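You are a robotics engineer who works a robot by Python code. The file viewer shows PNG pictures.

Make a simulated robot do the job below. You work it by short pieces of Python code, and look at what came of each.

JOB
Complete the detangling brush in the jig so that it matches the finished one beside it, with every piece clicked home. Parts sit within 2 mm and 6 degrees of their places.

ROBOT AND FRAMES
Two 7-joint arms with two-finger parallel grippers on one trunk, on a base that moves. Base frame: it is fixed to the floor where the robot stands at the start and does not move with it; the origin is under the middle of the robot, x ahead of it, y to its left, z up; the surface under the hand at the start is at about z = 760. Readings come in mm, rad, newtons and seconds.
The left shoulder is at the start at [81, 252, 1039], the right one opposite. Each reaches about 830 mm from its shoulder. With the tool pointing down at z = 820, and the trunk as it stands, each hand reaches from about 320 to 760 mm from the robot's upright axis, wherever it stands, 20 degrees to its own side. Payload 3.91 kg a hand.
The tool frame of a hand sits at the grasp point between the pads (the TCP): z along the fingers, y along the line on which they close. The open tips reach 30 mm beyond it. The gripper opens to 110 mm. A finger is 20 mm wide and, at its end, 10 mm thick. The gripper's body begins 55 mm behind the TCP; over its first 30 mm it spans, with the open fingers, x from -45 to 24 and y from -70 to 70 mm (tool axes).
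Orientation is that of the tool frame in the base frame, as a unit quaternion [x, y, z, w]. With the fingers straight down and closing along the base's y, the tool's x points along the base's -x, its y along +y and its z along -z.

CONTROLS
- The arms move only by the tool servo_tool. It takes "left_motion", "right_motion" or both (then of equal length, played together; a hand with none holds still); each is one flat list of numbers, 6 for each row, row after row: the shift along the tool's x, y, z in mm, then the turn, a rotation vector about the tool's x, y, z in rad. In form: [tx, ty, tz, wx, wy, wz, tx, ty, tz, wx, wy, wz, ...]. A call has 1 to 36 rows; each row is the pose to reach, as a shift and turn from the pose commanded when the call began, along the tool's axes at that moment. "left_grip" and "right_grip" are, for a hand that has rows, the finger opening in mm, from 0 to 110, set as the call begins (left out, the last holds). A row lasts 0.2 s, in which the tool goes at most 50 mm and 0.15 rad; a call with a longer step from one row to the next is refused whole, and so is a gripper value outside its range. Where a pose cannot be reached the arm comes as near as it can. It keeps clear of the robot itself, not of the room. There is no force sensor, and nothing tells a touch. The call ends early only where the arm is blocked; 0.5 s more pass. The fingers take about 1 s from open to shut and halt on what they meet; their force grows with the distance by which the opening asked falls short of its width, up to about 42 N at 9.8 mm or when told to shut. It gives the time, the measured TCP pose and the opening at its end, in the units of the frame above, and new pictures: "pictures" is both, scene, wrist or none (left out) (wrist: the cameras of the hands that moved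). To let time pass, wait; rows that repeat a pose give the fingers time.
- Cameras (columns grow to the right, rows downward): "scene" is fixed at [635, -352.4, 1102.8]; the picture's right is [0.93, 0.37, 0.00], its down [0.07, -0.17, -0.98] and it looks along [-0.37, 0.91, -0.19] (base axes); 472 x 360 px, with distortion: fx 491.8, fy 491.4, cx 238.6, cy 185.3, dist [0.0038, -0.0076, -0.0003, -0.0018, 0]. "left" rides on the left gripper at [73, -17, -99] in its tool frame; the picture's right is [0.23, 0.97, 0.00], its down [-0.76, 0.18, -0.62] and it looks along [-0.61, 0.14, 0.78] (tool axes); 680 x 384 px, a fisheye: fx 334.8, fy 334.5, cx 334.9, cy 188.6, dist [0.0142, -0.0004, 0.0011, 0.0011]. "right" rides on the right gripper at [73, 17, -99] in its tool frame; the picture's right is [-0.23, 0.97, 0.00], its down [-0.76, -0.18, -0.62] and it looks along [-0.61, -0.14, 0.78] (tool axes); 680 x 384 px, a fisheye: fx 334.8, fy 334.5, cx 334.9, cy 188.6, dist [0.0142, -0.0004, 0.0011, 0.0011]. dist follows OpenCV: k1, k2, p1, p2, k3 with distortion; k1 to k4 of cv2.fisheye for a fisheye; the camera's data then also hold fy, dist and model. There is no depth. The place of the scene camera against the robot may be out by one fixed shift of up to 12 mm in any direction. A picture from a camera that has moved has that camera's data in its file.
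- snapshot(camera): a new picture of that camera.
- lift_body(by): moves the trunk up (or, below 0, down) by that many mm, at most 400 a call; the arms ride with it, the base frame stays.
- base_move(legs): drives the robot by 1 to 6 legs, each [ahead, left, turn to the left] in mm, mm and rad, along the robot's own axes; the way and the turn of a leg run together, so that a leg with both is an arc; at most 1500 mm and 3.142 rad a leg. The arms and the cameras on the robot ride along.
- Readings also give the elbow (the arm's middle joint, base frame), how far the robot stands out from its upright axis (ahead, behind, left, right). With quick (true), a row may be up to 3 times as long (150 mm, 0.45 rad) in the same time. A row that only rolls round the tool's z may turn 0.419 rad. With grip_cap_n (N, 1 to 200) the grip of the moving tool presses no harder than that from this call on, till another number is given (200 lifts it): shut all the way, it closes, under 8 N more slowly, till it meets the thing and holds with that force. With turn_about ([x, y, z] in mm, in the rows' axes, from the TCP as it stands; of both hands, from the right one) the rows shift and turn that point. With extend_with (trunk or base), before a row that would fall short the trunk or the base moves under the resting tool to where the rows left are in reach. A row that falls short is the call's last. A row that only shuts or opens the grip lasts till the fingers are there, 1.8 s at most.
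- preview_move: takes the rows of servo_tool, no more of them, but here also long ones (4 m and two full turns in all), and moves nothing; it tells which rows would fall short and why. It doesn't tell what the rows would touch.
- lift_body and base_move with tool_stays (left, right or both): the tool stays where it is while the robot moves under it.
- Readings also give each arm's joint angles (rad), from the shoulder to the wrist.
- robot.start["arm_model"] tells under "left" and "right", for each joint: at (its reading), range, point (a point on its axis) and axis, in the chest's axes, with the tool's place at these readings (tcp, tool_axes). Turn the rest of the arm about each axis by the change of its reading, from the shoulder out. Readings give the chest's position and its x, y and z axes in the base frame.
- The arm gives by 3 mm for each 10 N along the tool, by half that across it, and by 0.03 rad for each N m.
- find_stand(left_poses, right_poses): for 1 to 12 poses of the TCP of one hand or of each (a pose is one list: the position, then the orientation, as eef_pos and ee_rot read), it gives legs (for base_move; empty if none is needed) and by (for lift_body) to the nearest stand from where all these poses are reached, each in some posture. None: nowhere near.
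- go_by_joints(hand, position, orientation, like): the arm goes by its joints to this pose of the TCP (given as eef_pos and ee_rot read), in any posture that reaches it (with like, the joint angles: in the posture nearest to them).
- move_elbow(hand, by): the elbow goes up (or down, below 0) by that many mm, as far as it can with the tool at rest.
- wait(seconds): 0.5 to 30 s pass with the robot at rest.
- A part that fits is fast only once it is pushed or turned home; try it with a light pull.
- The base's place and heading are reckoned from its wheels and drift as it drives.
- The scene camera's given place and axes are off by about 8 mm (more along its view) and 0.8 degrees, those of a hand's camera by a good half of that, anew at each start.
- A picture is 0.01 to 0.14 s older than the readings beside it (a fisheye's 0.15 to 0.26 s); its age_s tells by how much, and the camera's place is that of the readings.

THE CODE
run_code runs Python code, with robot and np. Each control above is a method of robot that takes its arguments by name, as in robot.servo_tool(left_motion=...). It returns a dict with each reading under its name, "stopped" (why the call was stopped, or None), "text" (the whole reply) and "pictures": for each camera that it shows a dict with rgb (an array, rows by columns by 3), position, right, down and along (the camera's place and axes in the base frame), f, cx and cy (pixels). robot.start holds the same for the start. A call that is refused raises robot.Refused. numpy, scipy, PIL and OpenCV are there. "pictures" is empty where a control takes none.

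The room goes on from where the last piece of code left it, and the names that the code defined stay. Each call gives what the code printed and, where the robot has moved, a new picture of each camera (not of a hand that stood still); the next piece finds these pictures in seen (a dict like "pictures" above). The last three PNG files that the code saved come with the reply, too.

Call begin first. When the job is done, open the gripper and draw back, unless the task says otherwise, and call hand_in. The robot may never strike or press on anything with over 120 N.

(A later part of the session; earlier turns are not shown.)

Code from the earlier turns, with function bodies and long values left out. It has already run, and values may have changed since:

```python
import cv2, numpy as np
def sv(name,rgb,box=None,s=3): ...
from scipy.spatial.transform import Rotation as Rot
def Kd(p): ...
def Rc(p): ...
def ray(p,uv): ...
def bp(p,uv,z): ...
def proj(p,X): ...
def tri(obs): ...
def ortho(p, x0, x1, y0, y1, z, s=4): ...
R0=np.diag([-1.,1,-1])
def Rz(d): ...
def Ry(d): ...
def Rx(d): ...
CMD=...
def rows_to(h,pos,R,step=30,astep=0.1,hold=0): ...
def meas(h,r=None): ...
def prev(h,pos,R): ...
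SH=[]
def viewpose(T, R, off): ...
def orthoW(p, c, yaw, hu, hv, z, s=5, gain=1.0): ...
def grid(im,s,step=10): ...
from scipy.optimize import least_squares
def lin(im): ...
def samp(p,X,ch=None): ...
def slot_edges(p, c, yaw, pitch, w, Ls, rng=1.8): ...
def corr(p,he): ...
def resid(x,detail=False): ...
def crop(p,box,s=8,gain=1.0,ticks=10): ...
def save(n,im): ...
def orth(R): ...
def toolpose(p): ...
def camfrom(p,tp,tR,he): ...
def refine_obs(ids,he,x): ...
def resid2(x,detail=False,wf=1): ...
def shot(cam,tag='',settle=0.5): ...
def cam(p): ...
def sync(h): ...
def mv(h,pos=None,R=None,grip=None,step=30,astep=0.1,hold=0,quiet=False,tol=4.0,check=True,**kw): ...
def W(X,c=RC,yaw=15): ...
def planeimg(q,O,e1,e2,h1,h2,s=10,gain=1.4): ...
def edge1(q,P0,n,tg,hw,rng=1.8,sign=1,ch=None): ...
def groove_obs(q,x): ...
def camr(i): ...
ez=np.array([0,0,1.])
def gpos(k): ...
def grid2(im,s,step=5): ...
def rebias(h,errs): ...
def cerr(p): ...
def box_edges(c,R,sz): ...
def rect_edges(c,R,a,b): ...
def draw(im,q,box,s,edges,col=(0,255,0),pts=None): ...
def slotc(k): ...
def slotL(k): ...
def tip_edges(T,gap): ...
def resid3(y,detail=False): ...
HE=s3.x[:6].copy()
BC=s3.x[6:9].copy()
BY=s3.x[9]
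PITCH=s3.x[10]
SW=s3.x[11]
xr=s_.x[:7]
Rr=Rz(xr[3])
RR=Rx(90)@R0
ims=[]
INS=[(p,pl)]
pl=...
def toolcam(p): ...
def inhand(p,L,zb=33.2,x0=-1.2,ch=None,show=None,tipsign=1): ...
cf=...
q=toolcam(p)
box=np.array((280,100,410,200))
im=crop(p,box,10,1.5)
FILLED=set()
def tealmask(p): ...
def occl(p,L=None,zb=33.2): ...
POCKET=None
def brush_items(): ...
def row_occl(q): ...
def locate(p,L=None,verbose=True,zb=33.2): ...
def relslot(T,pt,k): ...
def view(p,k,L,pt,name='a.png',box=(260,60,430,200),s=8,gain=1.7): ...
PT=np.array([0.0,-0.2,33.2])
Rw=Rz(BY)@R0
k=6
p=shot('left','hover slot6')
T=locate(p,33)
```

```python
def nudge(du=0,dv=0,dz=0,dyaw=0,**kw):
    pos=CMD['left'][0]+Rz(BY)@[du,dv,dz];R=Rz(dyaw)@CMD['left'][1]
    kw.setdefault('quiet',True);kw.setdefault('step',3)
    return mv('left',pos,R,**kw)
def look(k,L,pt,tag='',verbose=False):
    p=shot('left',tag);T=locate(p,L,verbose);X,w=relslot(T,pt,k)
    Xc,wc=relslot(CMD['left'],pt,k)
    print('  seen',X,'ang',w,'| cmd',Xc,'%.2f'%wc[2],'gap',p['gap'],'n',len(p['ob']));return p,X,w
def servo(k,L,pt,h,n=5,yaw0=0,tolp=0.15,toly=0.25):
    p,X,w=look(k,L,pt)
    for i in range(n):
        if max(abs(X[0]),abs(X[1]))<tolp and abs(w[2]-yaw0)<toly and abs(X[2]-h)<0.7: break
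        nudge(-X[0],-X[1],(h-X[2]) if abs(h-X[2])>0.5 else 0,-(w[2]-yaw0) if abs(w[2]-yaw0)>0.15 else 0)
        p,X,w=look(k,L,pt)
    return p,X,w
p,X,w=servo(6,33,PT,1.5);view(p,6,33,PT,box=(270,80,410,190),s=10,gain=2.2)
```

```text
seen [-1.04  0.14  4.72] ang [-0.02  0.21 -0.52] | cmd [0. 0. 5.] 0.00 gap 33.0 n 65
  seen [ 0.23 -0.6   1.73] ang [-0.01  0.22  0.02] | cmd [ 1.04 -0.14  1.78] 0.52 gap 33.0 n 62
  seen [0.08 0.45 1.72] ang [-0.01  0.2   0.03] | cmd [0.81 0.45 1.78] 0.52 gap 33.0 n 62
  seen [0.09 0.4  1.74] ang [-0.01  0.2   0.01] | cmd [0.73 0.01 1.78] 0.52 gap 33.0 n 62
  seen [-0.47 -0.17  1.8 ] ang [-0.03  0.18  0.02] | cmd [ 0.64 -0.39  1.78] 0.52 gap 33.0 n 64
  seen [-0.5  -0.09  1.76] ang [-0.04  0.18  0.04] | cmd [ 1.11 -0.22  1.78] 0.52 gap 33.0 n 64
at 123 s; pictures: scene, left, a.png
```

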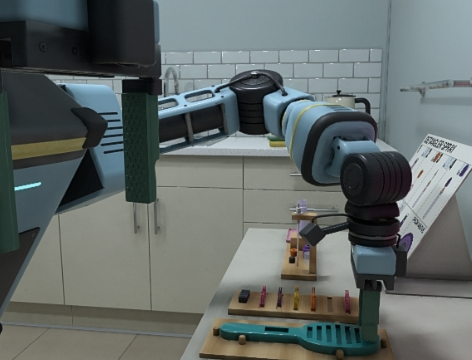

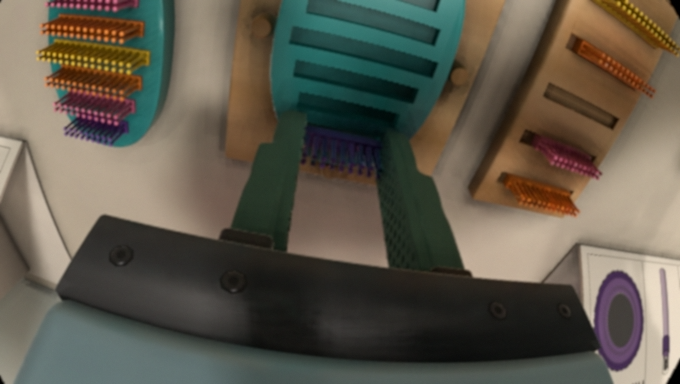

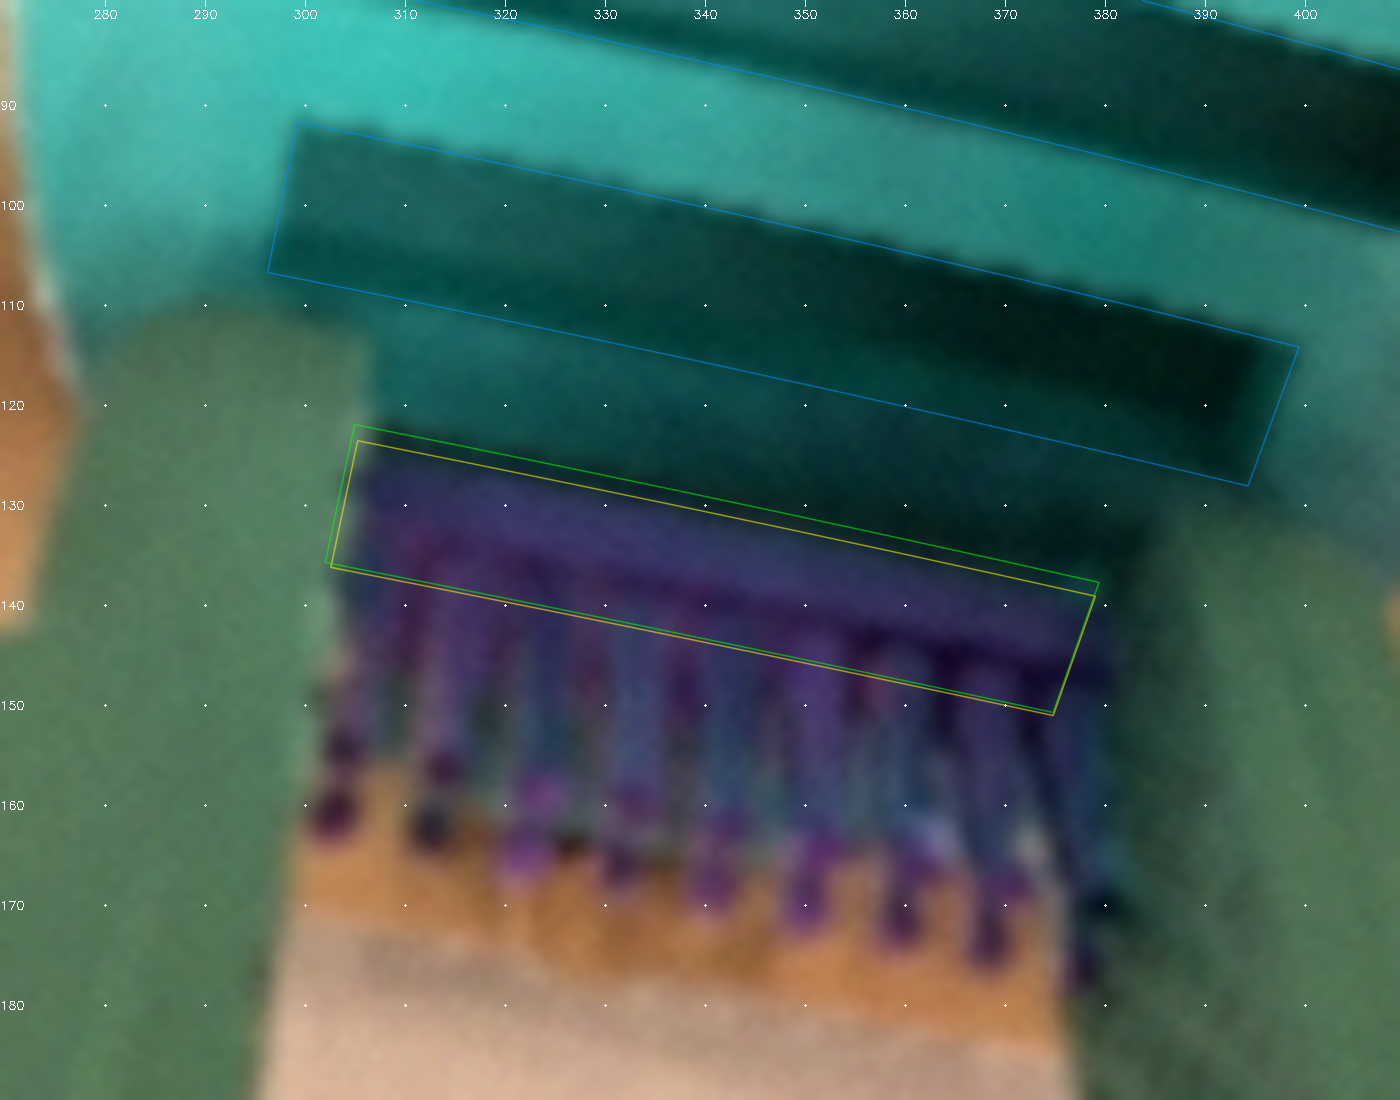

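```python
nudge(0.2,0,-1.0);p,X,w=look(6,33,PT)
nudge(-0.5*X[0],-0.5*X[1],-1.5);p,X,w=look(6,33,PT)
nudge(0,0,-1.5);p,X,w=look(6,33,PT)
view(p,6,33,PT,box=(270,80,410,190),s=10,gain=2.2)
```

```text
seen [-0.48 -0.08  0.76] ang [-0.01  0.15  0.07] | cmd [ 1.31 -0.22  0.78] 0.52 gap 33.0 n 62
  seen [-0.46 -0.11 -0.36] ang [-0.02  0.17  0.02] | cmd [ 1.55 -0.19 -0.72] 0.52 gap 33.0 n 62
  seen [-0.23 -0.13 -2.14] ang [0.01 0.15 0.03] | cmd [ 1.55 -0.19 -2.22] 0.52 gap 33.0 n 63
at 126 s; pictures: scene, left, a.png
```

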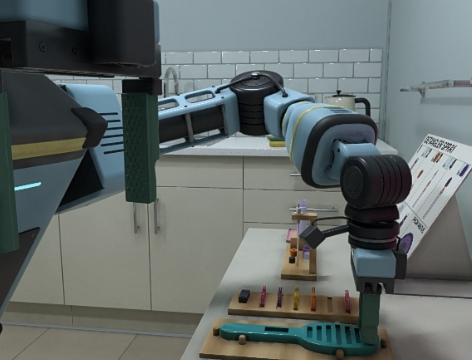

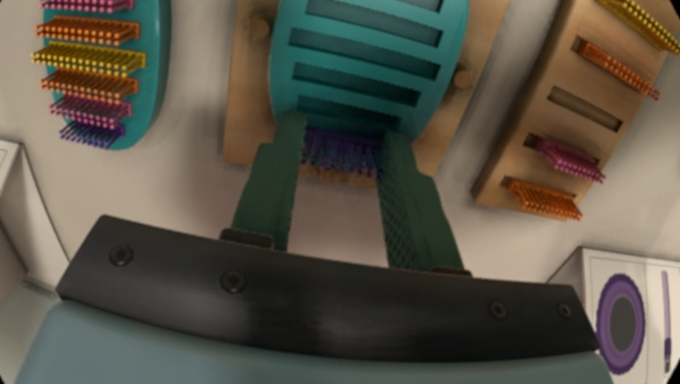

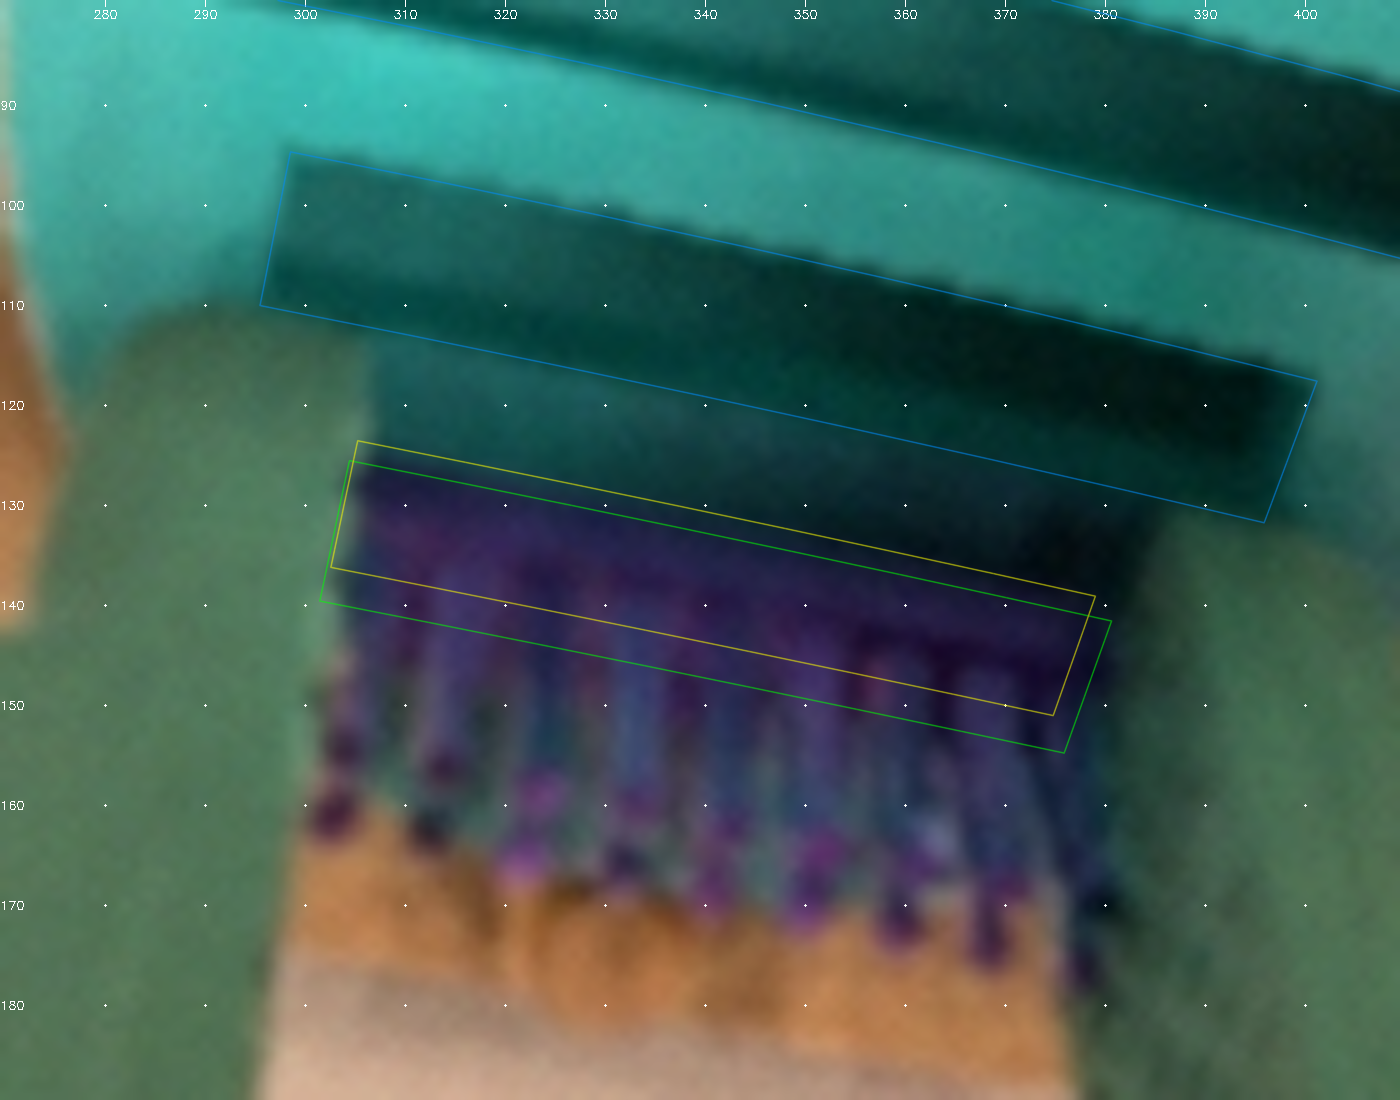

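```python
nudge(0,0,-1.0);p,X,w=look(6,33,PT)
mv('left',grip=42,hold=3);p,X,w=look(6,33,PT)
view(p,6,33,None,box=(270,80,410,190),s=10,gain=2.2)
nudge(0,0,25,step=8);p,X,w=look(6,33,PT)
view(p,6,33,None,'b.png',box=(270,60,410,170),s=10,gain=2.2)
```

```text
seen [ 0.02 -0.16 -3.15] ang [ 0.    0.16 -0.01] | cmd [ 1.55 -0.19 -3.22] 0.52 gap 33.0 n 63
left at [560.7 289.4 812.6] err [-1.22 -0.84 -0.27] rot err [-0.01  0.11 -0.36] gap 41.9 stopped None
  seen [ 0.03 -0.19 -3.1 ] ang [ 0.    0.17 -0.01] | cmd [ 1.55 -0.19 -3.22] 0.52 gap 41.9 n 64
  seen [ 0.04 -0.75 21.36] ang [-0.05  0.16  0.04] | cmd [ 1.55 -0.19 21.78] 0.52 gap 41.9 n 77
at 130 s; pictures: scene, left, a.png, b.png
```

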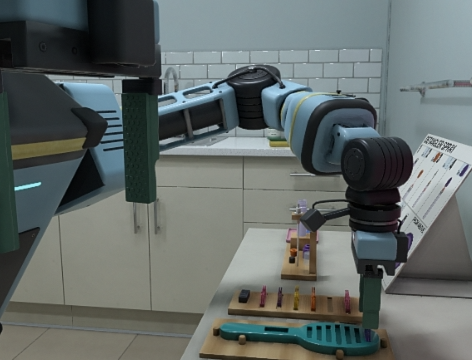

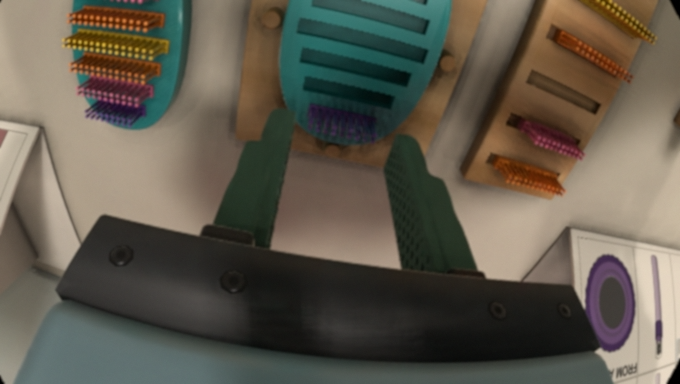

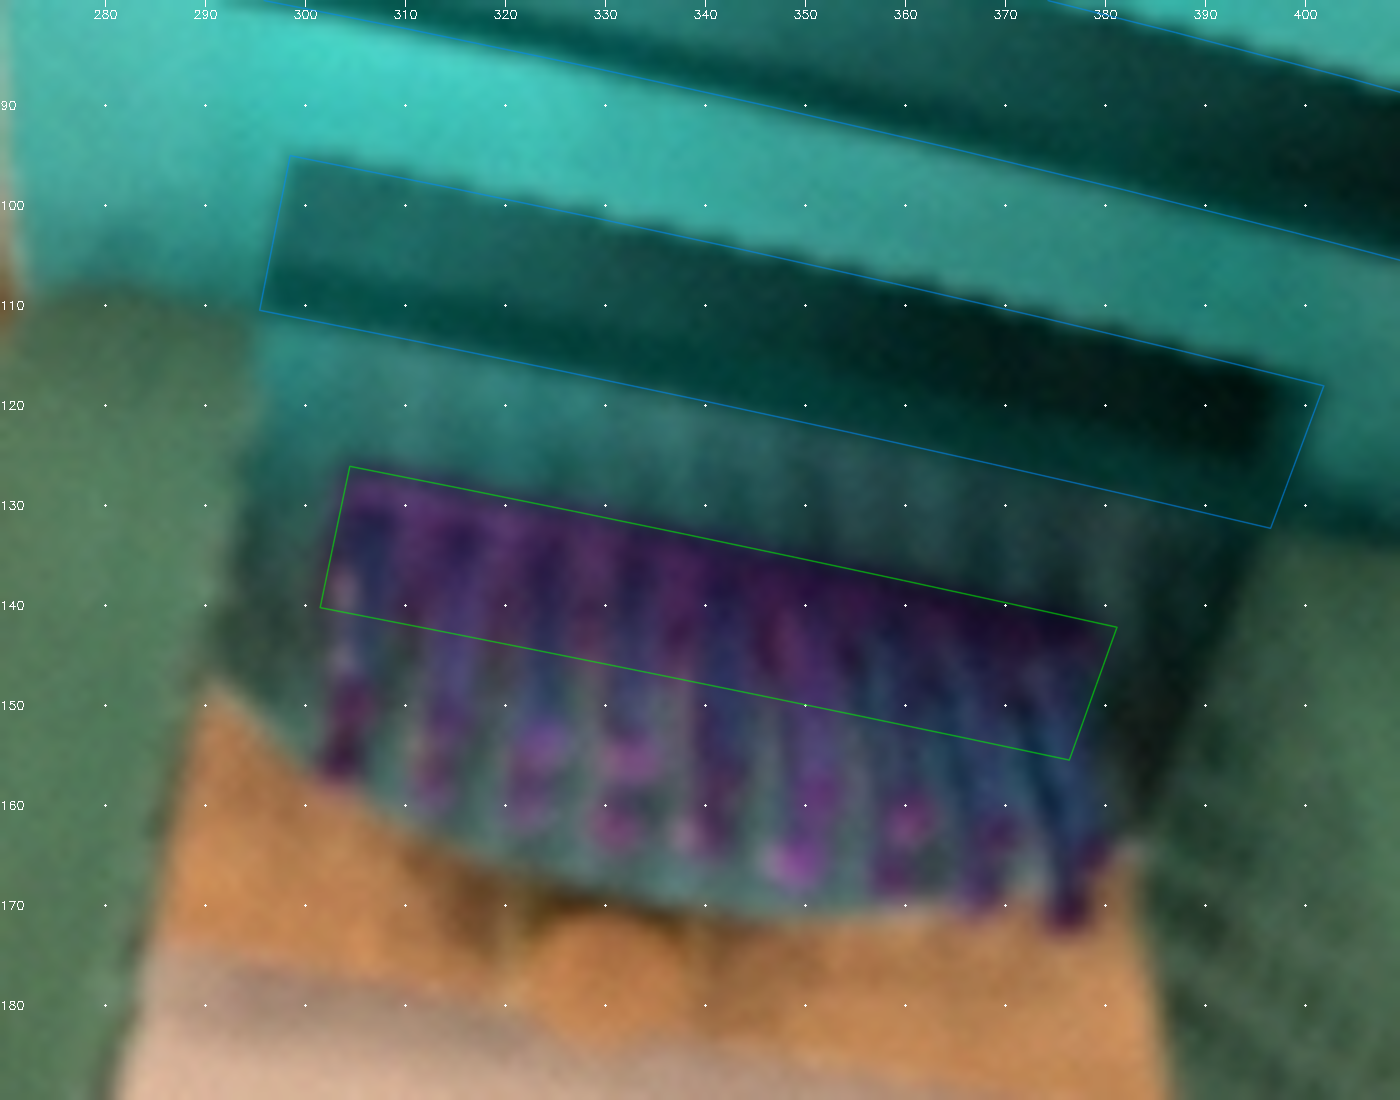

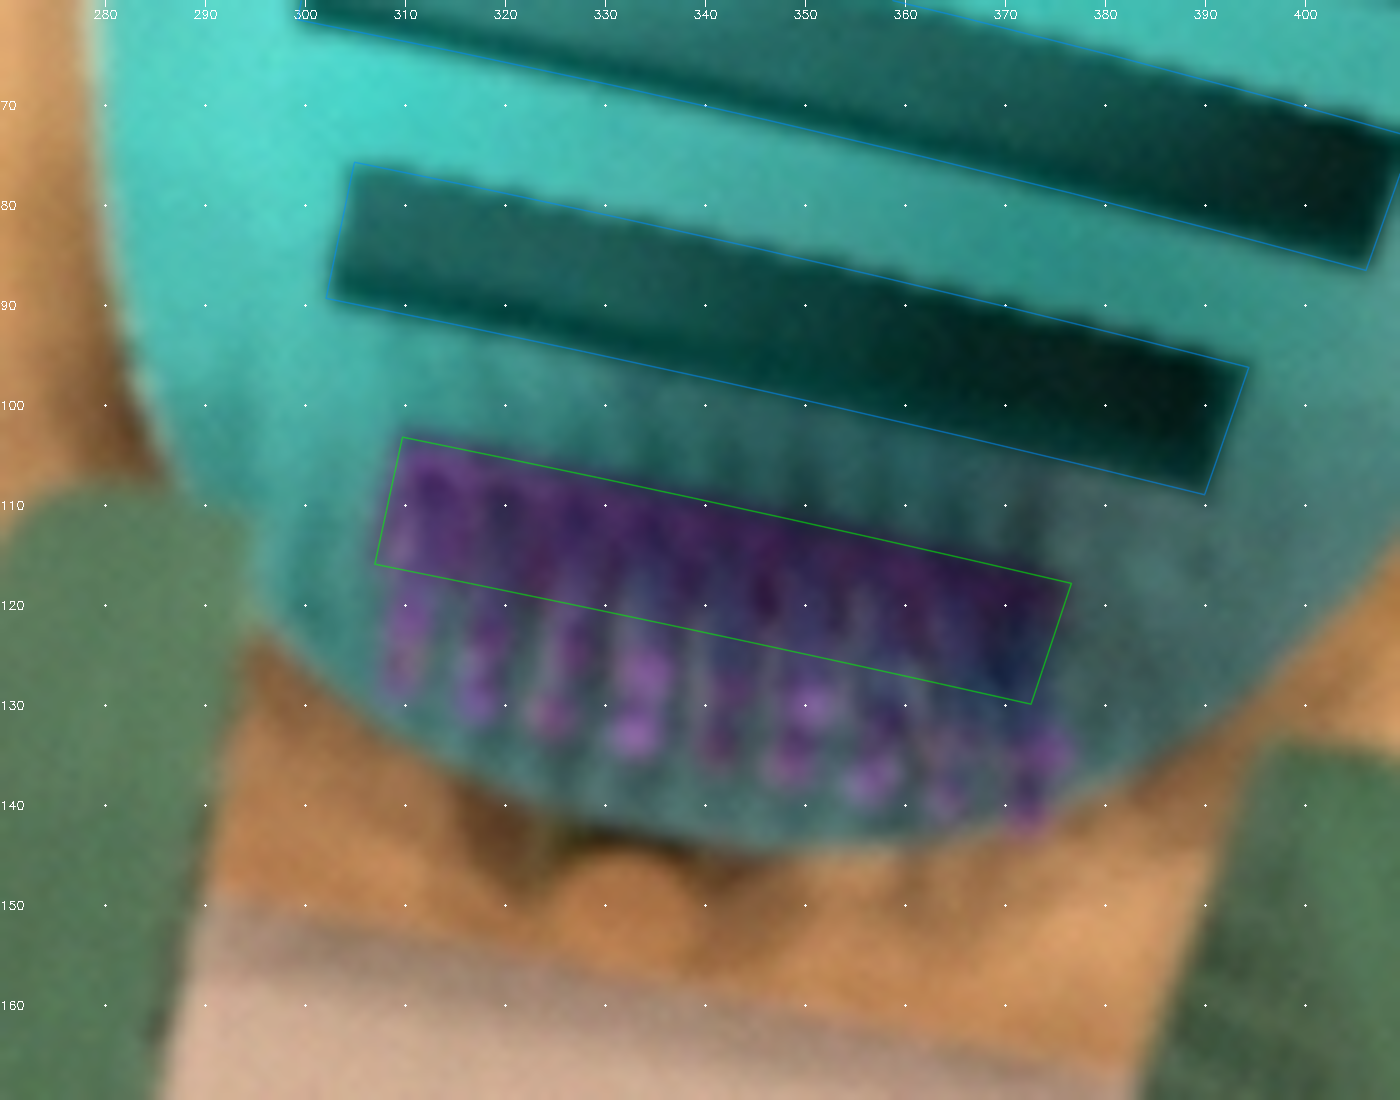

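```python
P_before=p;pose_before=[CMD['left'][0].copy(),CMD['left'][1].copy()]
FILLED.add(6)
TIP=np.array([0,0,30.])
mv('left',grip=4,hold=3)
p,X,w=look(6,None,TIP)
nudge(-X[0],-X[1],18.5-X[2]);p,X,w=look(6,None,TIP)
for i in range(7):
    nudge(0,0,-1.2);p,X,w=look(6,None,TIP)
view(p,6,33,None,box=(270,80,410,190),s=10,gain=2.2)
```

```text
left at [559.4 288.7 837.2] err [-2.52 -1.54 -0.67] rot err [-0.01  0.11 -0.36] gap 4.4 stopped None
  seen [ 0.06 -0.56 24.28] ang [-0.04  0.18  0.  ] | cmd [ 1.55  0.01 24.98] 0.52 gap 4.4 n 66
  seen [ 0.56 -0.09 18.76] ang [ 0.    0.16 -0.03] | cmd [ 1.5   0.58 19.2 ] 0.52 gap 4.4 n 66
  seen [ 0.47  0.88 17.67] ang [-0.02  0.21 -0.01] | cmd [ 1.5   0.58 18.  ] 0.52 gap 4.4 n 66
  seen [ 0.39  0.92 16.89] ang [-0.03  0.16 -0.01] | cmd [ 1.5   0.58 16.8 ] 0.52 gap 4.4 n 66
  seen [ 0.47  0.8  16.04] ang [0.02 0.2  0.  ] | cmd [ 1.5   0.58 15.6 ] 0.52 gap 4.4 n 66
  seen [ 0.45  0.93 16.19] ang [0.05 0.17 0.05] | cmd [ 1.5   0.58 14.4 ] 0.52 gap 4.4 n 66
left at [558.9 290.2 829.3] err [-2.82 -0.57  3.2 ] rot err [-0.01  0.11 -0.59] gap 4.4 stopped None
time_s: 138.2
left_eef_pos: [558.9, 290.2, 829.3]
left_ee_rot: [-0.123, 0.992, 0.0, -0.001]
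left_finger_gap: 4.4
left_joint angles: [-0.564, 2.375, 0.951, 1.639, 1.857, -1.239, 0.981]
left_elbow: [322.8, 464.9, 1114.1]
right_eef_pos: [449.0, -150.6, 1070.2]
right_ee_rot: [0.003, 1.0, 0.0, -0.001]
right_finger_gap: 109.8
right_joint angles: [2.597, 0.611, -1.389, 1.791, 2.03, -1.888, 1.293]
right_elbow: [346.3, -418.8, 1151.7]
left joints allow a turn about the tool's z of: [4.014, -2.094]
trunk travel left (down, up): [-289.0, 225.0]
robot x, y, heading: [-1.7, 0.1, 0.002]
stands out: [614.0, 318.0, 545.0, 488.0]
chest position: [65.5, 0.2, 1035.8]
chest axes: [[0.8261, 0.0001, -0.5635], [0.0, 1.0, 0.0002], [0.5635, -0.0002, 0.8261]]
Traceback (most recent call last):
  File "code30", line 9, in <module>
    nudge(0,0,-1.2);p,X,w=look(6,None,TIP)
    ~~~~~^^^^^^^^^^
  File "code27", line 5, in nudge
    return mv('left',pos,R,**kw)
  File "code14", line 19, in mv
    if bad: print(r['text']); raise RuntimeError('off target')
                              ^^^^^^^^^^^^^^^^^^^^^^^^^^^^^^^^
RuntimeError: off target
at 138 s; pictures: scene, left
```

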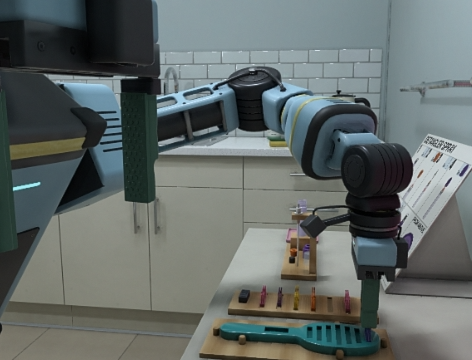

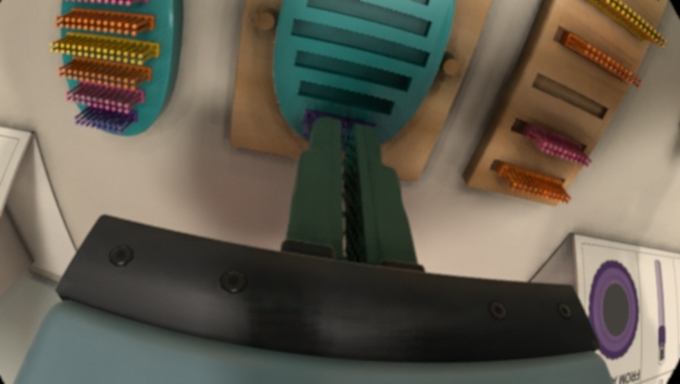

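```python
p,X,w=look(6,None,TIP)
for i in range(3):
    nudge(0,0,-1.5,tol=12);p,X,w=look(6,None,TIP)
mv('left',*pose_before,step=5);mv('left',grip=42,hold=2)
FILLED.discard(6);p,X,w=look(6,33,PT);FILLED.add(6)
def elev(p,k,off=1.57,s=20,gain=2.2,hv=None):
    q=camfrom(p,*p['TL'],HE);Rb=Rz(BY)
    return grid2(planeimg(q,slotc(k)+Rb[:,0]*off+ez*10,-Rb[:,1],ez,hv or slotL(k)/2+4,14,s,gain),s)
save('a.png',np.hstack([elev(P_before,6),elev(p,6)]))
```

```text
seen [ 0.51  0.95 16.18] ang [-0.03  0.28  0.01] | cmd [ 1.5   0.58 13.2 ] 0.52 gap 4.4 n 66
  seen [ 0.48  0.95 16.14] ang [-0.02  0.15  0.06] | cmd [ 1.5   0.58 11.7 ] 0.52 gap 4.4 n 66
  seen [ 0.45  0.94 16.22] ang [-0.1   0.01  0.04] | cmd [ 1.5   0.58 10.2 ] 0.52 gap 4.4 n 66
  seen [ 0.44  0.92 16.22] ang [0.01 0.01 0.1 ] | cmd [1.5  0.58 8.7 ] 0.52 gap 4.4 n 66
left at [562.2 290.6 837. ] err [ 0.28  0.36 -0.87] rot err [-0.04  0.34 -0.36] gap 4.4 stopped None
left at [562.2 290.5 837.1] err [ 0.28  0.26 -0.77] rot err [-0.04  0.34 -0.36] gap 42.5 stopped None
  seen [ 0.99  0.5  21.61] ang [0.01 0.3  0.27] | cmd [ 1.55 -0.19 21.78] 0.52 gap 42.5 n 76
at 144 s; pictures: scene, left, a.png
```

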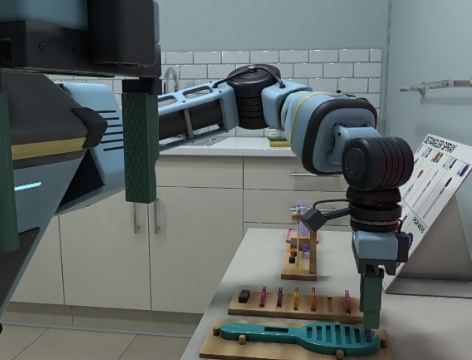

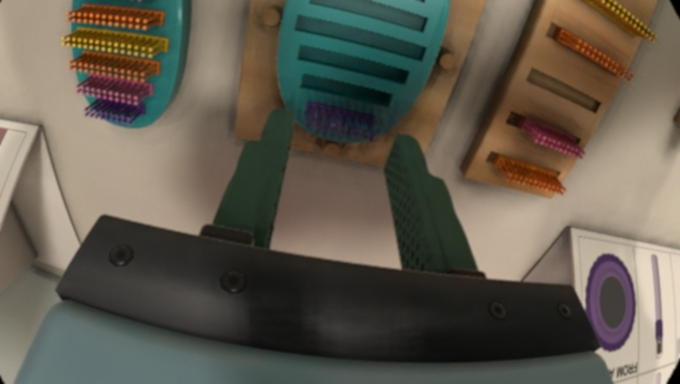

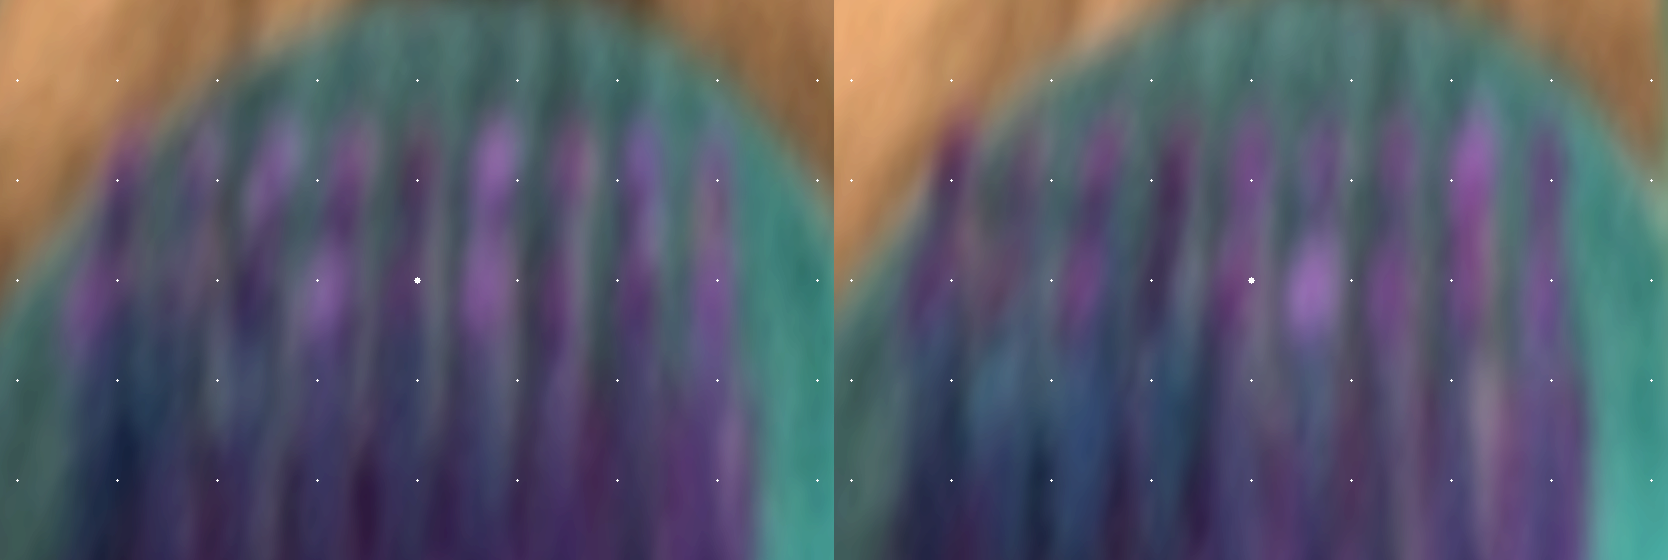

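```python
nudge(-X[0],-X[1],-1.5-X[2],step=6);p,X,w=look(6,33,PT)
mv('left',grip=20,hold=6,grip_cap_n=4);p0,X,w=look(6,33,PT)
nudge(0,0,3,step=1);p1,X,w=look(6,33,PT,verbose=True)
box=np.array((270,80,410,190))
save('a.png',np.hstack([crop(p0,box,7,2.2),crop(p1,box,7,2.2)]))
```

```text
seen [-0.62 -0.12 -2.05] ang [0.06 0.28 0.21] | cmd [ 0.56 -0.69 -1.33] 0.52 gap 42.5 n 65
left at [561.  288.  813.5] err [-0.08 -1.51 -1.27] rot err [-0.04  0.34 -0.36] gap 31.8 stopped None
  seen [-0.58 -0.02 -1.95] ang [0.06 0.28 0.22] | cmd [ 0.56 -0.69 -1.33] 0.52 gap 31.8 n 64
locate n 50 14 rms 0.17 d [-0.42  1.74 -2.03 -0.   -0.01  0.03]
  seen [-0.71 -0.04 -1.42] ang [-0.04  0.21  0.12] | cmd [ 0.56 -0.69  1.67] 0.52 gap 31.7 n 64
at 150 s; pictures: scene, left, a.png
```

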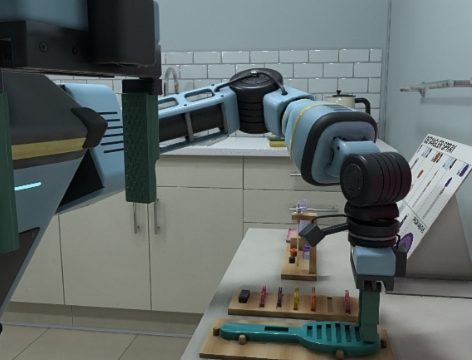

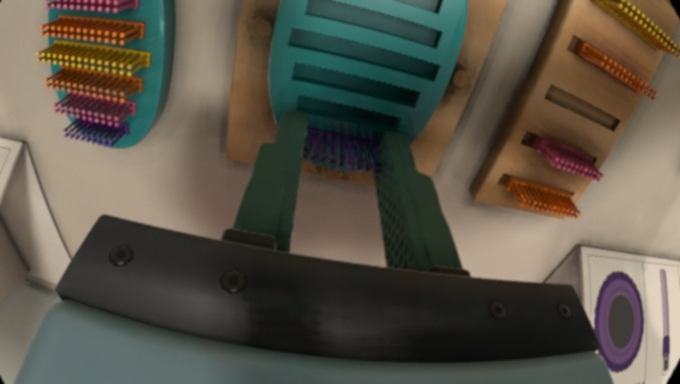

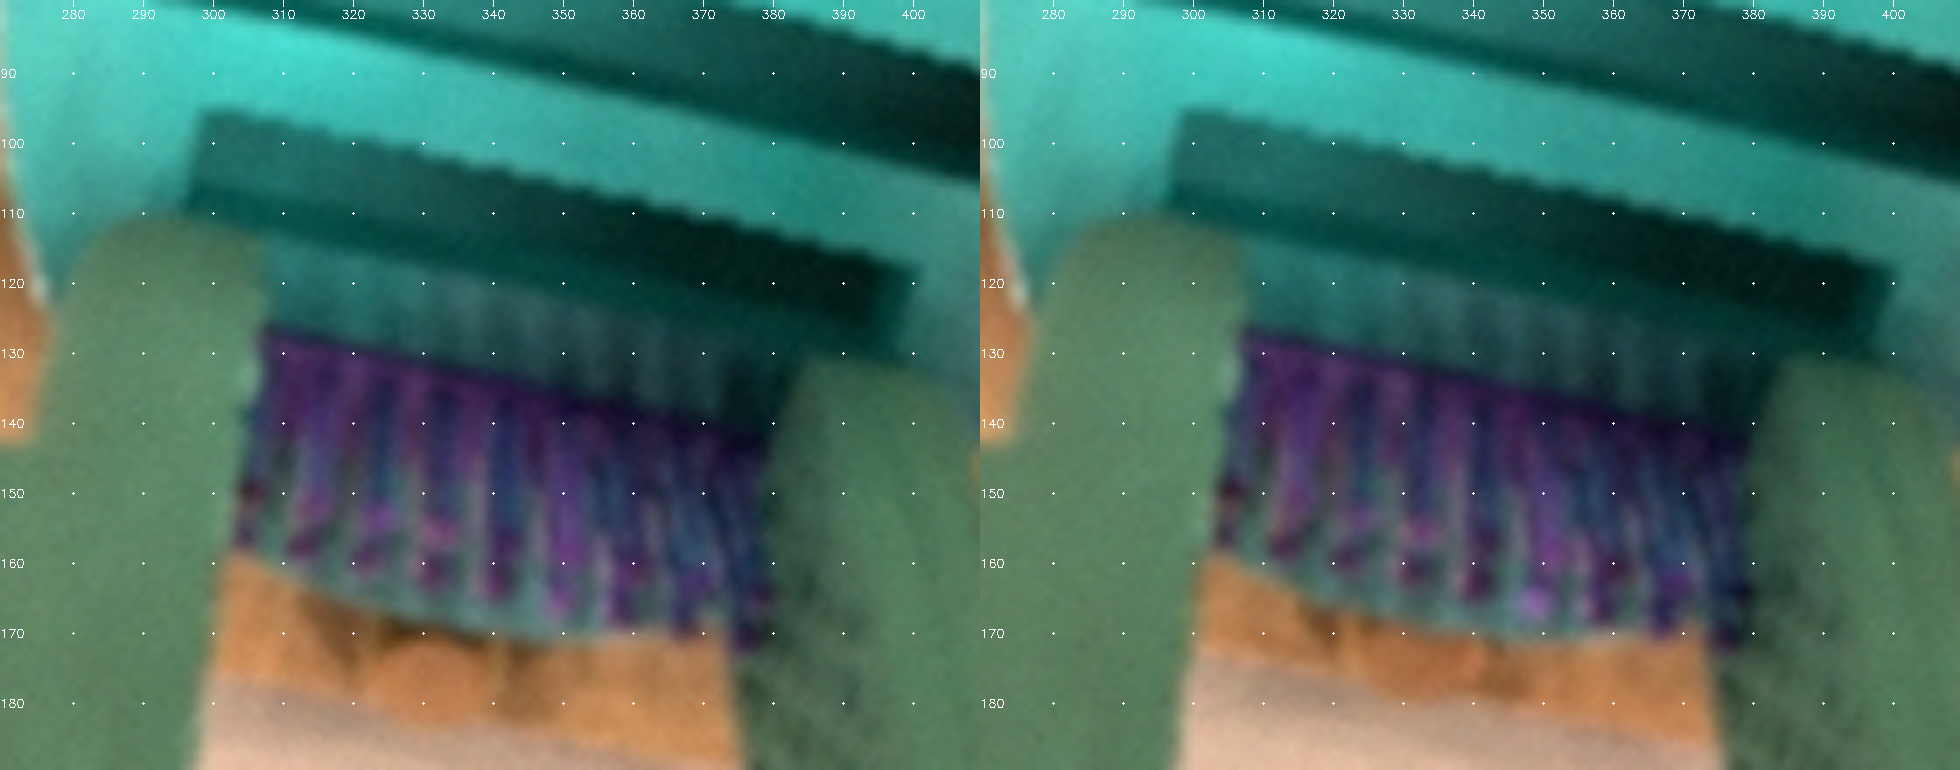

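```python
nudge(0,0,-3,step=1);mv('left',grip=44,hold=2);p,X,w=look(6,33,PT,verbose=True)
nudge(0,0,40,step=15)
def cur(): return CMD['left'][0].copy()
def goto(pos,R=None,zs=850,**kw):
    if R is None: R=Rw
    c=cur()
    if c[2]<zs-1: mv('left',[c[0],c[1],zs],step=20,quiet=True)
    mv('left',[pos[0],pos[1],max(zs,pos[2])],R,quiet=True,**kw)
    if pos[2]<zs: mv('left',pos,R,step=12,quiet=True)
def pick_row(j,L):
    g=gpos(j)
    goto(g+[0,0,36],Rw,grip=L+12)
    p=shot('left','pre pick');e=(p['T'][0]-g)@Rr;print('pre',e)
    nudge(-0.5*e[0],-0.5*e[1],-(e[2]-31.3)*0.5-(36-31.3)*0.5)
    p=shot('left','pre pick');e=(p['T'][0]-g)@Rr;print('pre',e)
    return p
p=pick_row(1,33)
box=np.array((250,90,430,210));q=cam(p);im=crop(p,box,7,1.8)
draw(im,q,box,7,rect_edges(gpos(1),Rr,xr[5],xr[6]));save('a.png',im)
```

```text
left at [560.  288.6 814.6] err [-1.08 -0.91 -0.17] rot err [-0.04  0.34 -0.36] gap 43.6 stopped None
locate n 52 14 rms 0.16 d [-0.36  0.93  0.09 -0.   -0.01  0.08]
  seen [-0.65 -0.04 -1.54] ang [-0.04  0.35  0.19] | cmd [ 0.56 -0.69 -1.33] 0.52 gap 43.6 n 66
pre [-0.69 -0.66 36.79]
pre [ 0.06  0.91 30.51]
at 159 s; pictures: scene, left, a.png
```

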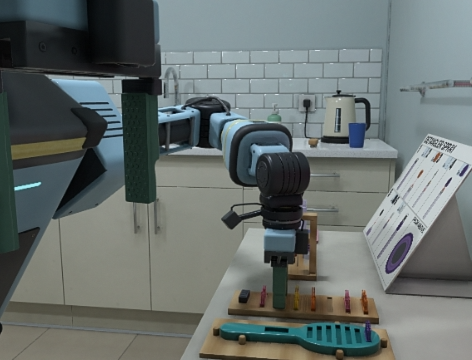

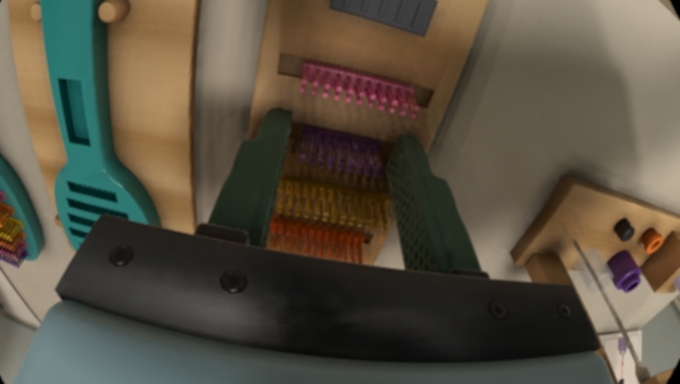

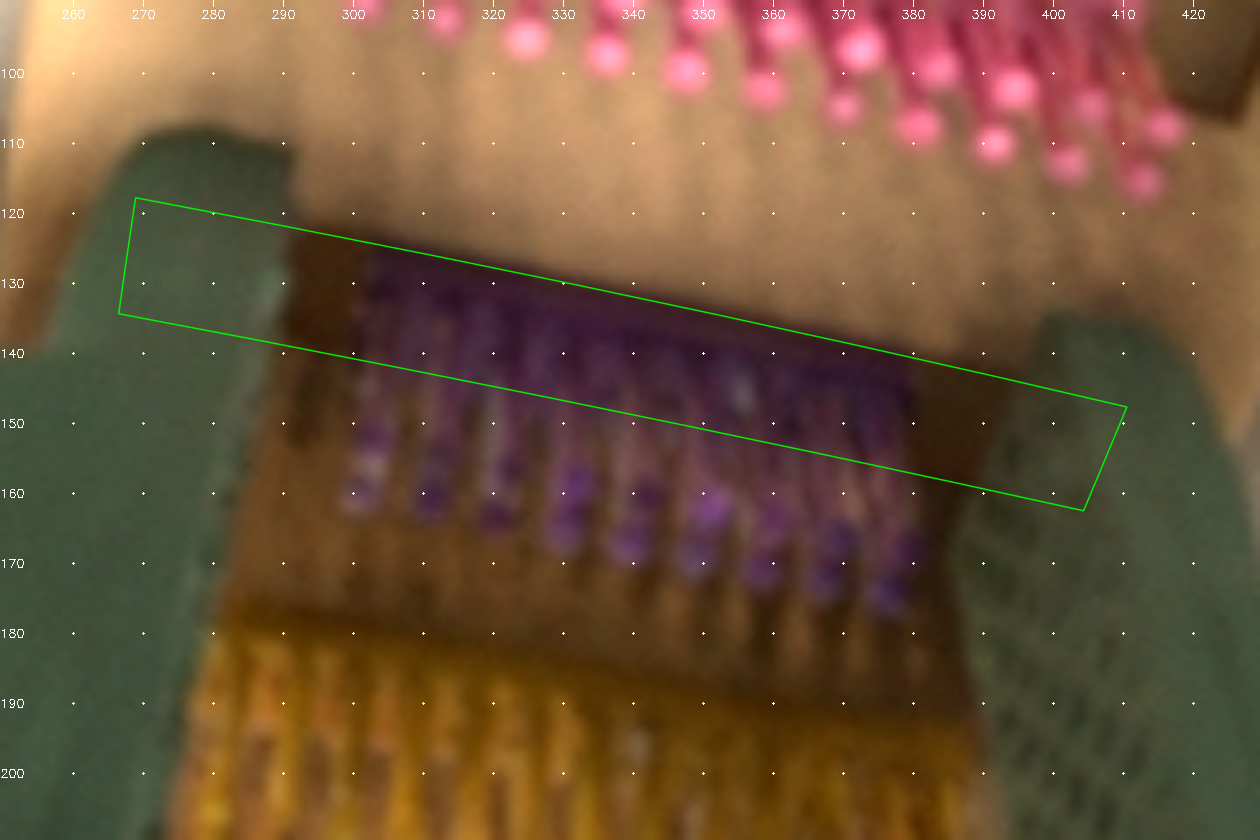

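```python
nudge(0,0,0.8)
def grab(j,L):
    g=gpos(j)
    mv('left',grip=L-8,hold=5,grip_cap_n=25,quiet=True);p=shot('left','grip')
    zc=cur()[2]-g[2]-0.2; zm=p['T'][0][2]-g[2]
    print('gap',p['gap'],'z cmd',zc,'z meas',zm)
    zb=0.5*(zc+zm)+1.8
    nudge(0,0,9,step=3);nudge(0,0,40,step=15)
    return zb
def measure_held(L,zb):
    mv('left',[600,300,850],Rw,quiet=True);p=shot('left','held');q=toolcam(p)
    cf=inhand(p,L,zb,x0=-0.5)
    box=np.array((250,100,440,200));im=crop(p,box,8,1.5)
    n={33:9,43:11,51:13,59:15}[L];pit={33:3.72,43:3.98,51:3.97,59:3.97}[L]
    xc=cf[1]-2.55
    balls=[[xc+0.16+s*1.57,-0.26+(i-(n-1)/2)*pit,zb-22.1] for i in range(n) for s in(-1,1)]
    draw(im,q,box,8,rect_edges(np.array([xc,-0.2,zb]),np.eye(3),6.4,L),pts=balls);save('a.png',im)
    print('gap',p['gap'],'PT',xc,zb)
    return np.array([xc,-0.2,zb]),np.degrees(cf[0])
zb=grab(1,33);PT,sl=measure_held(33,zb)
```

```text
gap 32.9 z cmd 31.506939197644716 z meas 32.50620464037081
front-bottom edge x 3.28 slope deg 0.47 sd 0.02
gap 32.9 PT 0.733333333333321 33.80657191900776
at 166 s; pictures: scene, left, a.png
```

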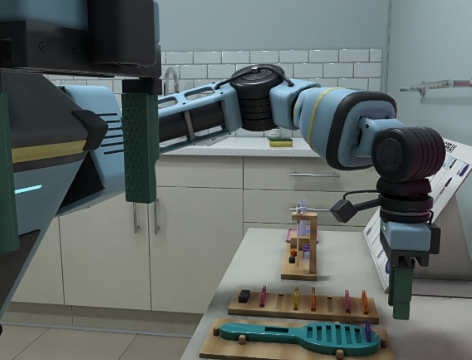

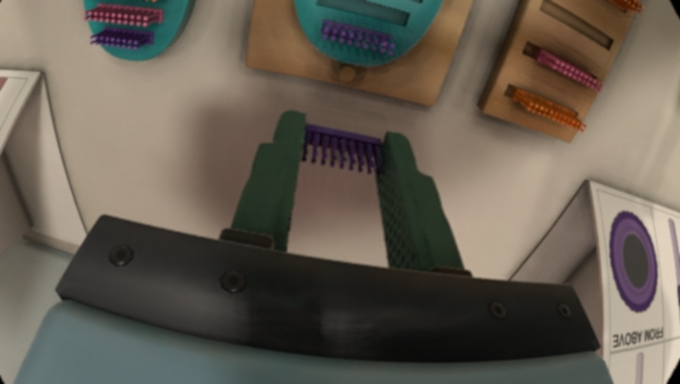

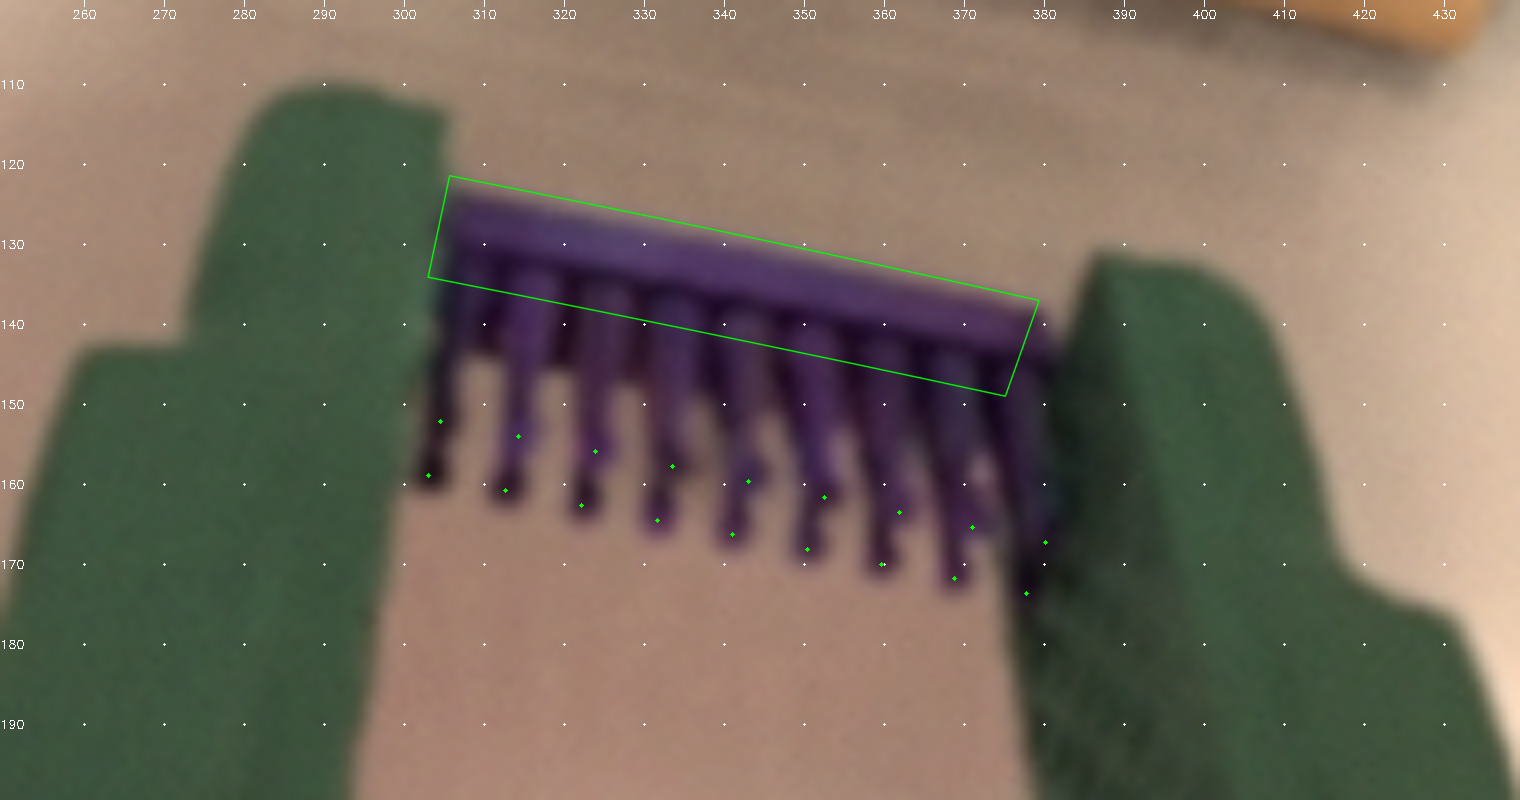

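```python
Fs=set(FILLED);FILLED.clear()
pid=[5,9,10,14,19,21]
for i in pid: locate(SH[i])
FILLED|=Fs
pc=BC+Rz(BY)@[-80,0,0]
ims=[grid2(planeimg(camfrom(SH[i],*SH[i]['TL'],HE),pc,Rz(BY)[:,0],Rz(BY)[:,1],30,17,10,1.4),10) for i in pid]
save('a.png',np.vstack([np.hstack(ims[:3]),np.hstack(ims[3:])]))
```

```text
locate n 66 18 rms 0.23 d [-0.08  0.56  0.08 -0.    0.03 -0.05]
locate n 98 28 rms 0.13 d [ 0.78  0.13 -0.39 -0.01 -0.02 -0.09]
locate n 96 28 rms 0.16 d [-0.02 -0.3  -0.27 -0.02 -0.03  0.04]
locate n 98 28 rms 0.10 d [-0.19 -0.07  0.02  0.01  0.02 -0.08]
locate n 98 28 rms 0.17 d [-0.37  1.03  0.05  0.01  0.03  0.06]
locate n 98 28 rms 0.14 d [-0.43  0.33  0.62  0.01 -0.02  0.02]
at 166 s; pictures: a.png
```

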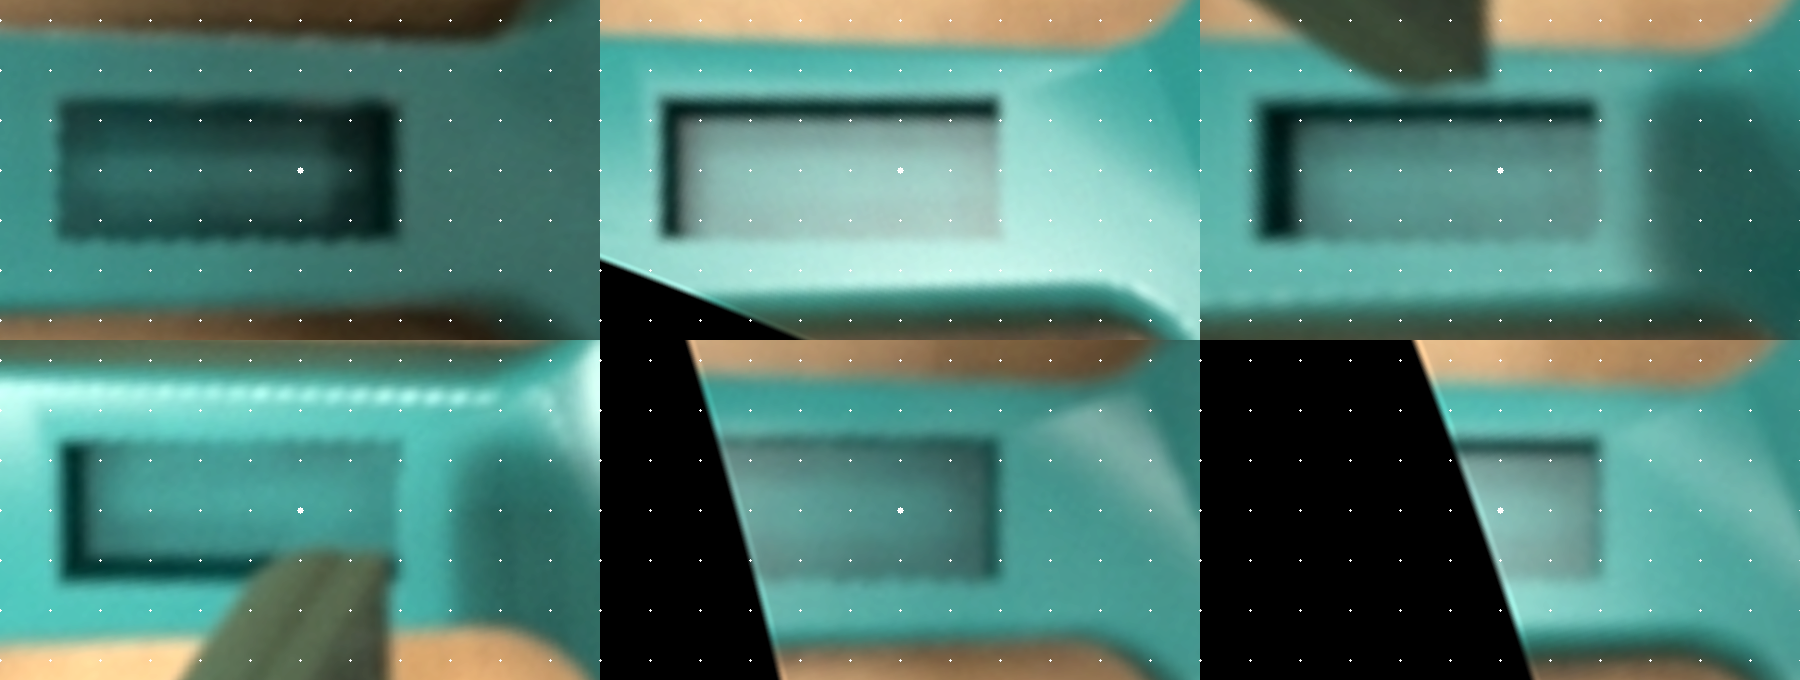

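```python
POCKET=(-87.1,0.08,0.0,34.1,14.0)
k=0;L=33
goto(slotc(k)-Rw@PT+[0,0,4],Rz(0.3)@Rw)
p,X,w=servo(k,L,PT,1.5,n=4,yaw0=-sl*0,tolp=0.25)
view(p,k,L,PT,box=(260,20,430,230),s=6,gain=2)
```

```text
seen [-0.66  0.38  4.03] ang [-0.12  0.25  0.17] | cmd [ 0. -0.  4.] 0.30 gap 32.9 n 29
  seen [ 0.33 -0.01  1.19] ang [-0.1   0.26  0.2 ] | cmd [ 0.66 -0.38  1.47] 0.13 gap 32.9 n 29
  seen [0.25 0.1  1.3 ] ang [-0.17  0.27 -0.24] | cmd [ 0.34 -0.37  1.47] -0.06 gap 32.9 n 29
  seen [0.29 0.04 1.23] ang [-0.15  0.29  0.17] | cmd [ 0.09 -0.47  1.47] 0.18 gap 32.9 n 29
  seen [-0.81 -0.1   1.49] ang [-0.13  0.25 -0.22] | cmd [-0.21 -0.51  1.47] 0.01 gap 32.9 n 29
at 173 s; pictures: scene, left, a.png
```

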